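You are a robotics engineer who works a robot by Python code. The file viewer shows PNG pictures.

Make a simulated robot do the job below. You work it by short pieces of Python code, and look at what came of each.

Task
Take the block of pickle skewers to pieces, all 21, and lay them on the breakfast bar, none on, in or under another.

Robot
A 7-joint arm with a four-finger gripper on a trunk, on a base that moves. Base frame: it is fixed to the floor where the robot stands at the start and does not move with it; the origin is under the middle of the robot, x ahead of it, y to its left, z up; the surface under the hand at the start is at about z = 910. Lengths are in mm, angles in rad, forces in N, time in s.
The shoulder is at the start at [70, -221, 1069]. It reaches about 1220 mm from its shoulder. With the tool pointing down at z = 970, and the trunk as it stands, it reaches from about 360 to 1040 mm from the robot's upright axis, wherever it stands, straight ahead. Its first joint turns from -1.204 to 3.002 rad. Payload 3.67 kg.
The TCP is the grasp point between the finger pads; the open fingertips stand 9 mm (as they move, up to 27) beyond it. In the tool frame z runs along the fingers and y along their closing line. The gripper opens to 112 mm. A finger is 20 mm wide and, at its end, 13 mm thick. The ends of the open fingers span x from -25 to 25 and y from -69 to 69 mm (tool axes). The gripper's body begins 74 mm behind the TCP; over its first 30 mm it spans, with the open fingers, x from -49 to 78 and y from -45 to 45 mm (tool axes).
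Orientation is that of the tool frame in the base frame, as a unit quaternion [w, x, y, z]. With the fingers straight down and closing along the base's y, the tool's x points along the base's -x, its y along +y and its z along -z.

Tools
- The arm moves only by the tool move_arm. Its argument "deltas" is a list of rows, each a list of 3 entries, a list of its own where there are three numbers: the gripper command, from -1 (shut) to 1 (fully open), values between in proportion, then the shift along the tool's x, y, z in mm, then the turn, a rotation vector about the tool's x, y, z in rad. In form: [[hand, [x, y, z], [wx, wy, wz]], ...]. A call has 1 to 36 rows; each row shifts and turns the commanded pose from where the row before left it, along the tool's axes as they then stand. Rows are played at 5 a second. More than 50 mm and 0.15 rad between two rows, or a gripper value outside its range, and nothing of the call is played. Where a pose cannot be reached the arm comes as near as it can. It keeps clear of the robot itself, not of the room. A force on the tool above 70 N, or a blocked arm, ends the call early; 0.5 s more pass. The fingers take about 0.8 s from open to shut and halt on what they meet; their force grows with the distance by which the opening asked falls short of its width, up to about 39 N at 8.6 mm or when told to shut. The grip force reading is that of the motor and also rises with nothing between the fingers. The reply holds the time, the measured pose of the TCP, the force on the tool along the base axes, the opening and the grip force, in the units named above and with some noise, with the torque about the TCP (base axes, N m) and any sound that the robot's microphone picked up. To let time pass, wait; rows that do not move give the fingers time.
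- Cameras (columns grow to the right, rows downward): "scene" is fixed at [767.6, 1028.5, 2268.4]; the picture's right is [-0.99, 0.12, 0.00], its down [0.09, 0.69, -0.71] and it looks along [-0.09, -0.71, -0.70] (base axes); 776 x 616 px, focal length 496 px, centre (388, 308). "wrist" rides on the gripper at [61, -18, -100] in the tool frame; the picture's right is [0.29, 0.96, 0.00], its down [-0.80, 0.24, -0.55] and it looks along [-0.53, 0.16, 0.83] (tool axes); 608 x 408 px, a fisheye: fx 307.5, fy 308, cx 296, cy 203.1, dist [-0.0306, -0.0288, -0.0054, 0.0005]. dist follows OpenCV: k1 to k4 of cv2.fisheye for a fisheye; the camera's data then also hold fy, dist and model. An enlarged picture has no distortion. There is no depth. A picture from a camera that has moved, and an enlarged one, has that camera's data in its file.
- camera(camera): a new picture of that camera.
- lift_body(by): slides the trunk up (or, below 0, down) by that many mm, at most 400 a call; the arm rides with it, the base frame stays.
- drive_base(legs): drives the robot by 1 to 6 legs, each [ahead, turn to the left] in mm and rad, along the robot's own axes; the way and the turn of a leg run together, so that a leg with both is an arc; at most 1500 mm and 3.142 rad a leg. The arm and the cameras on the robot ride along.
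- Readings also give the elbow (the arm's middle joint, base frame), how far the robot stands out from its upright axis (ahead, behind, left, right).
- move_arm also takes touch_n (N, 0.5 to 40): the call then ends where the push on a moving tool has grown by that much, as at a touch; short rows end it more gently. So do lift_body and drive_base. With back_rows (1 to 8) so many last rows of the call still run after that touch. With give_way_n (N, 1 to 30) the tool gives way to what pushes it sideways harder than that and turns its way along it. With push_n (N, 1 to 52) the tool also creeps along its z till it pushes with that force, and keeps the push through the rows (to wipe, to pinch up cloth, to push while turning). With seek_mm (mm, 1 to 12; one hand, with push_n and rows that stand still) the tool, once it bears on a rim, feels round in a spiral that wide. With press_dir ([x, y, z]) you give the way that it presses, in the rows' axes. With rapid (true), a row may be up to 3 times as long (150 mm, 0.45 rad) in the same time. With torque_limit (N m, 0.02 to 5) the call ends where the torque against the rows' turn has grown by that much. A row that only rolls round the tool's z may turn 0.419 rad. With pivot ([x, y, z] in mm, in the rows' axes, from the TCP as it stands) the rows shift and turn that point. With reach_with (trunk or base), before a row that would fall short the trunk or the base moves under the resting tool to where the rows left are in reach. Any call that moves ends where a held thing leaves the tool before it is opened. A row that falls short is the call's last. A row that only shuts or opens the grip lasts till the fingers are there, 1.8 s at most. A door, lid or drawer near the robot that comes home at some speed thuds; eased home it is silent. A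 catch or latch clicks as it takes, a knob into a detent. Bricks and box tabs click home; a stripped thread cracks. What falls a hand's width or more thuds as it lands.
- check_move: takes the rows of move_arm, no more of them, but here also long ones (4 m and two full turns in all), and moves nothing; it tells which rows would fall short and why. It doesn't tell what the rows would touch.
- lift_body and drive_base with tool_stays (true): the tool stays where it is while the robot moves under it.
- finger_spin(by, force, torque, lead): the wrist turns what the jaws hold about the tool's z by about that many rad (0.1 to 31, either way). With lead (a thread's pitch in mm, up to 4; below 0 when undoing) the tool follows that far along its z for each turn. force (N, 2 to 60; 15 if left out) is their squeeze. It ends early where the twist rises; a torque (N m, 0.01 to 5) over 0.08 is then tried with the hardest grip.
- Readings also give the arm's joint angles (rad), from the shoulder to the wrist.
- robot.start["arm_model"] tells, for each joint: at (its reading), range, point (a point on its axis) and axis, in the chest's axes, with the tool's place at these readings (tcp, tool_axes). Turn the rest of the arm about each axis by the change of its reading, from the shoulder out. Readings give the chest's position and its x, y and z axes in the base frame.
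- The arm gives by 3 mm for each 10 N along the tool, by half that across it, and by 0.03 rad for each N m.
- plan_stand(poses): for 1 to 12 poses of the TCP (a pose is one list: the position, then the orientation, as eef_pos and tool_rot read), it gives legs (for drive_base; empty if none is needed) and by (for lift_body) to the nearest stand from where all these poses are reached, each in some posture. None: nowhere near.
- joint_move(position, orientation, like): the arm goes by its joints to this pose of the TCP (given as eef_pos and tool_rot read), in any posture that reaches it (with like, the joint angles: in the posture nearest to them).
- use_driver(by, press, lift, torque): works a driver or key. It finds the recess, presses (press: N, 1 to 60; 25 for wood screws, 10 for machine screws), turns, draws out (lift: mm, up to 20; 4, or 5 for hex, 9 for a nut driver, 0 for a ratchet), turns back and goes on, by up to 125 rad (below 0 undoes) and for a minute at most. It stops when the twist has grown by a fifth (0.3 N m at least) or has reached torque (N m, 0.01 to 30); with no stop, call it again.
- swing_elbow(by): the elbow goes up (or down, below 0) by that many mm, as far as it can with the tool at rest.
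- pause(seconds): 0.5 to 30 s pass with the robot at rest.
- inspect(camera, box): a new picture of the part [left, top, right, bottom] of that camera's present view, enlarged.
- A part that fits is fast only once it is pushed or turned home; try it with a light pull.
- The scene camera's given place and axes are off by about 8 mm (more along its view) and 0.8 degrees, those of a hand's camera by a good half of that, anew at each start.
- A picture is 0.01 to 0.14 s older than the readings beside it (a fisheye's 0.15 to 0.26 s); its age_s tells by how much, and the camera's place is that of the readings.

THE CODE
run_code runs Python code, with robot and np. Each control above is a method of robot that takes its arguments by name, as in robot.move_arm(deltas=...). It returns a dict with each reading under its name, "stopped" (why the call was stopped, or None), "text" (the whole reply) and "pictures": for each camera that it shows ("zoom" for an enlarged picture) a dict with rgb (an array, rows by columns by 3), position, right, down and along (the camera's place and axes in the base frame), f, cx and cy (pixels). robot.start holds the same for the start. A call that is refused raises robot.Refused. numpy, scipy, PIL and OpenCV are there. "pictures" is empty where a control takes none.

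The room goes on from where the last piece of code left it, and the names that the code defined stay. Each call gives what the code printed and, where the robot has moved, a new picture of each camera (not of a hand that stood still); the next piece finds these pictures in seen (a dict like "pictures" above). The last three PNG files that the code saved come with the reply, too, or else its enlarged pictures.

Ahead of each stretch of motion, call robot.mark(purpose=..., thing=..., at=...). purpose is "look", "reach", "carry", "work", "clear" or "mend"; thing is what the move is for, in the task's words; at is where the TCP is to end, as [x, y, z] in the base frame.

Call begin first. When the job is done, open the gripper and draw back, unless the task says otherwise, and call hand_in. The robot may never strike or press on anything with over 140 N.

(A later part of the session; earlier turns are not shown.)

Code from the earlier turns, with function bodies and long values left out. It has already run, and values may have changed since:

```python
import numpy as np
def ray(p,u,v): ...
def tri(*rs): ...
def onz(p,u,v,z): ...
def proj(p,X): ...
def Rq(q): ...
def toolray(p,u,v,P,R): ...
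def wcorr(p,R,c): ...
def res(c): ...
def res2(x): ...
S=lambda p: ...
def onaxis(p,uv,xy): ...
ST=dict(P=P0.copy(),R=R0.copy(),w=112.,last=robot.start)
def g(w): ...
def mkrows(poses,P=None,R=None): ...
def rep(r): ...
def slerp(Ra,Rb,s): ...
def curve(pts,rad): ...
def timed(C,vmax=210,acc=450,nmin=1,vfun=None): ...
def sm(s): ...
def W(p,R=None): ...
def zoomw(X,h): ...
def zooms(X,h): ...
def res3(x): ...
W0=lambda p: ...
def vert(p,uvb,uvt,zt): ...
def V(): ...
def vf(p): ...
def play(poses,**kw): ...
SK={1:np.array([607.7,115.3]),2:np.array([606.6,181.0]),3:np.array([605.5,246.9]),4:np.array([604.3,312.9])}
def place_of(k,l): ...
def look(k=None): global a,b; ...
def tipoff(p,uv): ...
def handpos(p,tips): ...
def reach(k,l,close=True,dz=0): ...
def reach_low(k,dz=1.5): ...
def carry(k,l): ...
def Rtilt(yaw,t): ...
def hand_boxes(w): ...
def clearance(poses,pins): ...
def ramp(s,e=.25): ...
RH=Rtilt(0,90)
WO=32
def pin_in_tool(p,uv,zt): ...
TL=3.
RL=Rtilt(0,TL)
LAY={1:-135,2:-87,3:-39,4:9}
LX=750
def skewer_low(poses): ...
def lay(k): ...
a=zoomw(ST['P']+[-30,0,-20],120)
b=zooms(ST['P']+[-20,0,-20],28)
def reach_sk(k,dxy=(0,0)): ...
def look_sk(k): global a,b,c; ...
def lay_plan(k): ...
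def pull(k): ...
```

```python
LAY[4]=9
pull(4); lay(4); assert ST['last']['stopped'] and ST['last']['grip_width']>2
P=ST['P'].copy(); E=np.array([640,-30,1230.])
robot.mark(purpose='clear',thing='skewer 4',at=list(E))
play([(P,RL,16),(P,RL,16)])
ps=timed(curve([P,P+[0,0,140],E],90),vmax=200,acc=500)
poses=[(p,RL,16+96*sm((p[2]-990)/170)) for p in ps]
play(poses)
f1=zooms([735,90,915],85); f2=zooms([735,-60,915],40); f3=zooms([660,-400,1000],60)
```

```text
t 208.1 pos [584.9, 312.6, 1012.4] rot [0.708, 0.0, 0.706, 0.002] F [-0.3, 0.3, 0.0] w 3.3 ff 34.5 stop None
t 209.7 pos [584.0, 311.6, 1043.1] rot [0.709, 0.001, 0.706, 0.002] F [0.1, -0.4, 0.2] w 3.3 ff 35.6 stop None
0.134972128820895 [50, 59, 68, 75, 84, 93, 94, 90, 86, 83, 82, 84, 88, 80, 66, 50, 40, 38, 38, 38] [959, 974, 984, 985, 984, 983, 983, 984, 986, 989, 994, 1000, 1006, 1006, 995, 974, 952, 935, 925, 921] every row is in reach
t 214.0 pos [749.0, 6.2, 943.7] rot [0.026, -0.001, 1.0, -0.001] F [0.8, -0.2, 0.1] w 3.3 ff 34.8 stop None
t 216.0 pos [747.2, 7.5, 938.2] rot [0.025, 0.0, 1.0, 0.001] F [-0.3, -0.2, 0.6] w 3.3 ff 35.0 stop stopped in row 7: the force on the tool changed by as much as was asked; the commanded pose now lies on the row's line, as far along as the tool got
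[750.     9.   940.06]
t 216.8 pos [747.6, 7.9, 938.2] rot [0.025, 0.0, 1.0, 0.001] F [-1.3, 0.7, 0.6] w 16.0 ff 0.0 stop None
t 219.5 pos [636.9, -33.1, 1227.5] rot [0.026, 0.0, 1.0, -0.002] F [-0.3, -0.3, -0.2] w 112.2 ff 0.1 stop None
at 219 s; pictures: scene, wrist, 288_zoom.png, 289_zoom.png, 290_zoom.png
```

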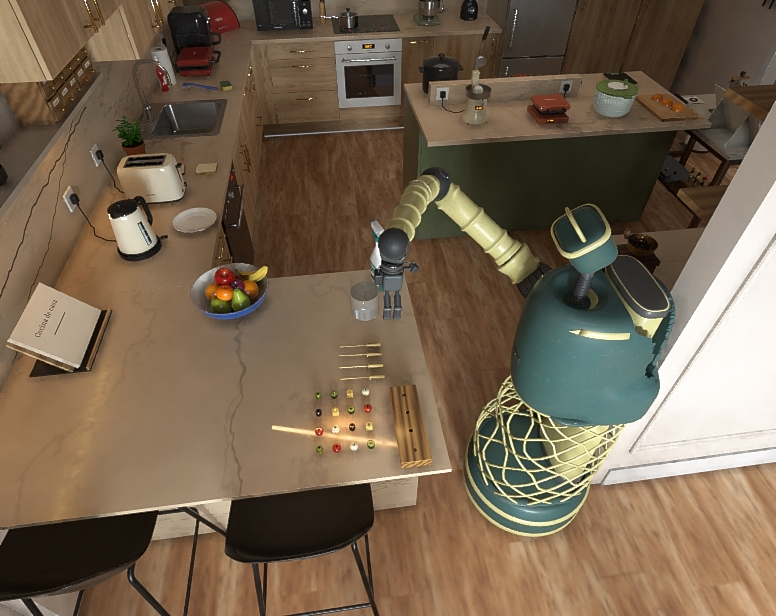

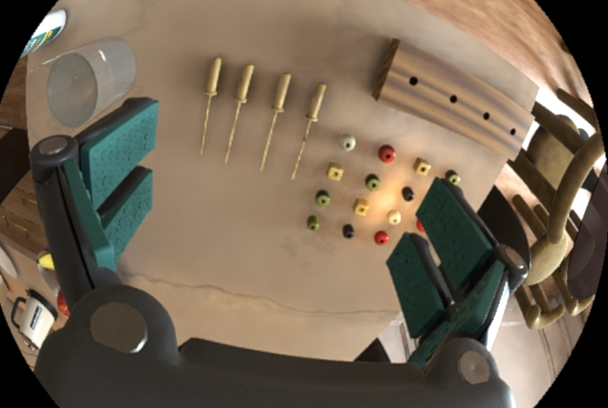

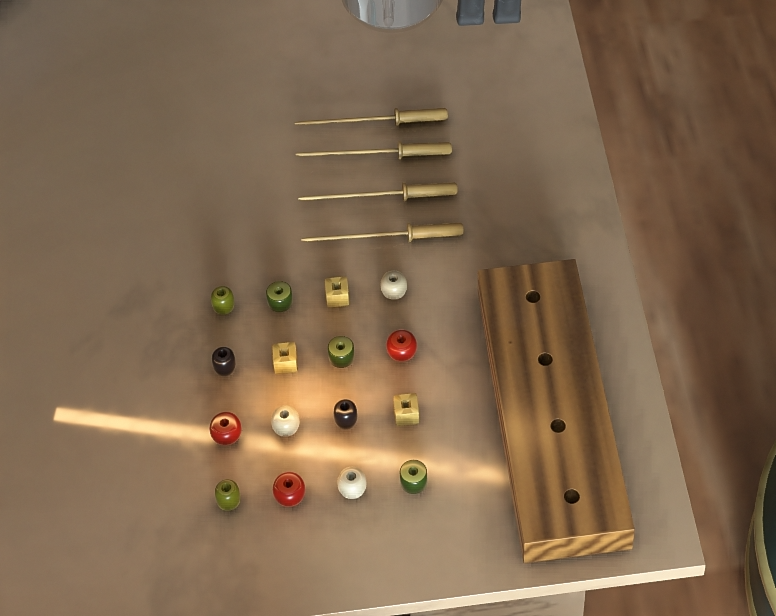

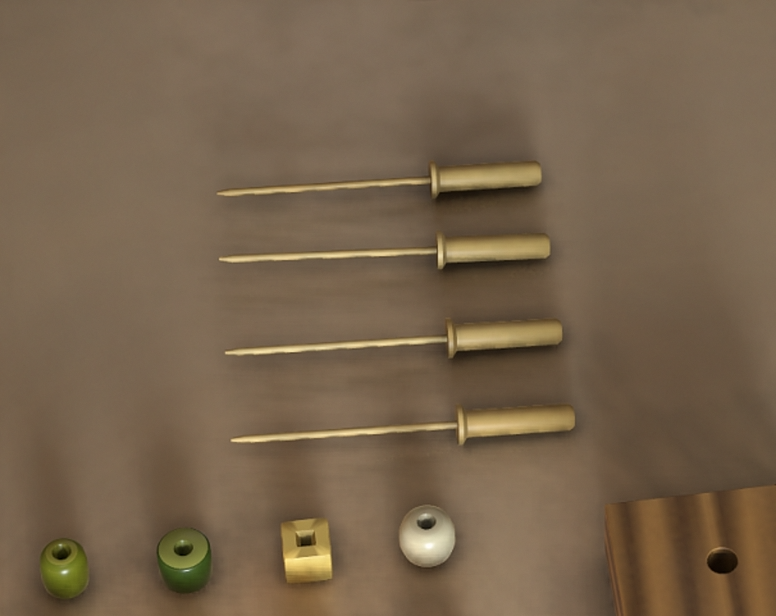

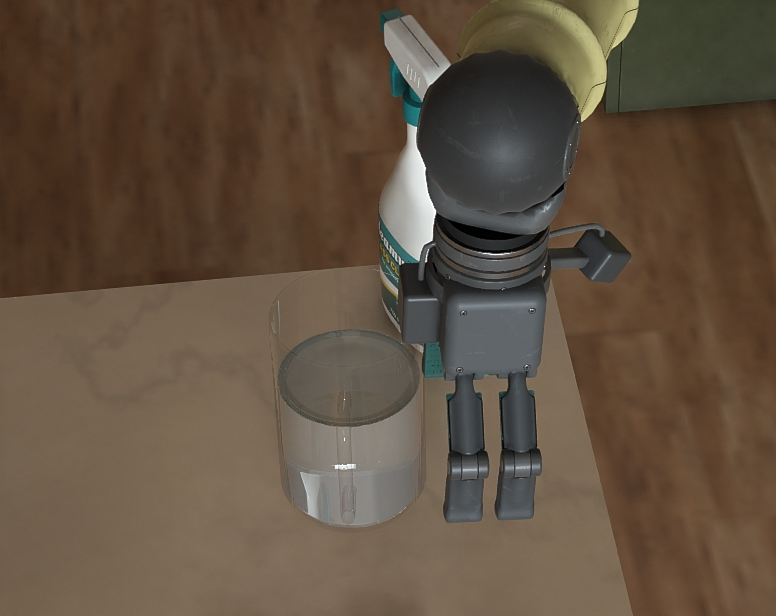

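Request:
hand_in()

```text
Handed in.
```

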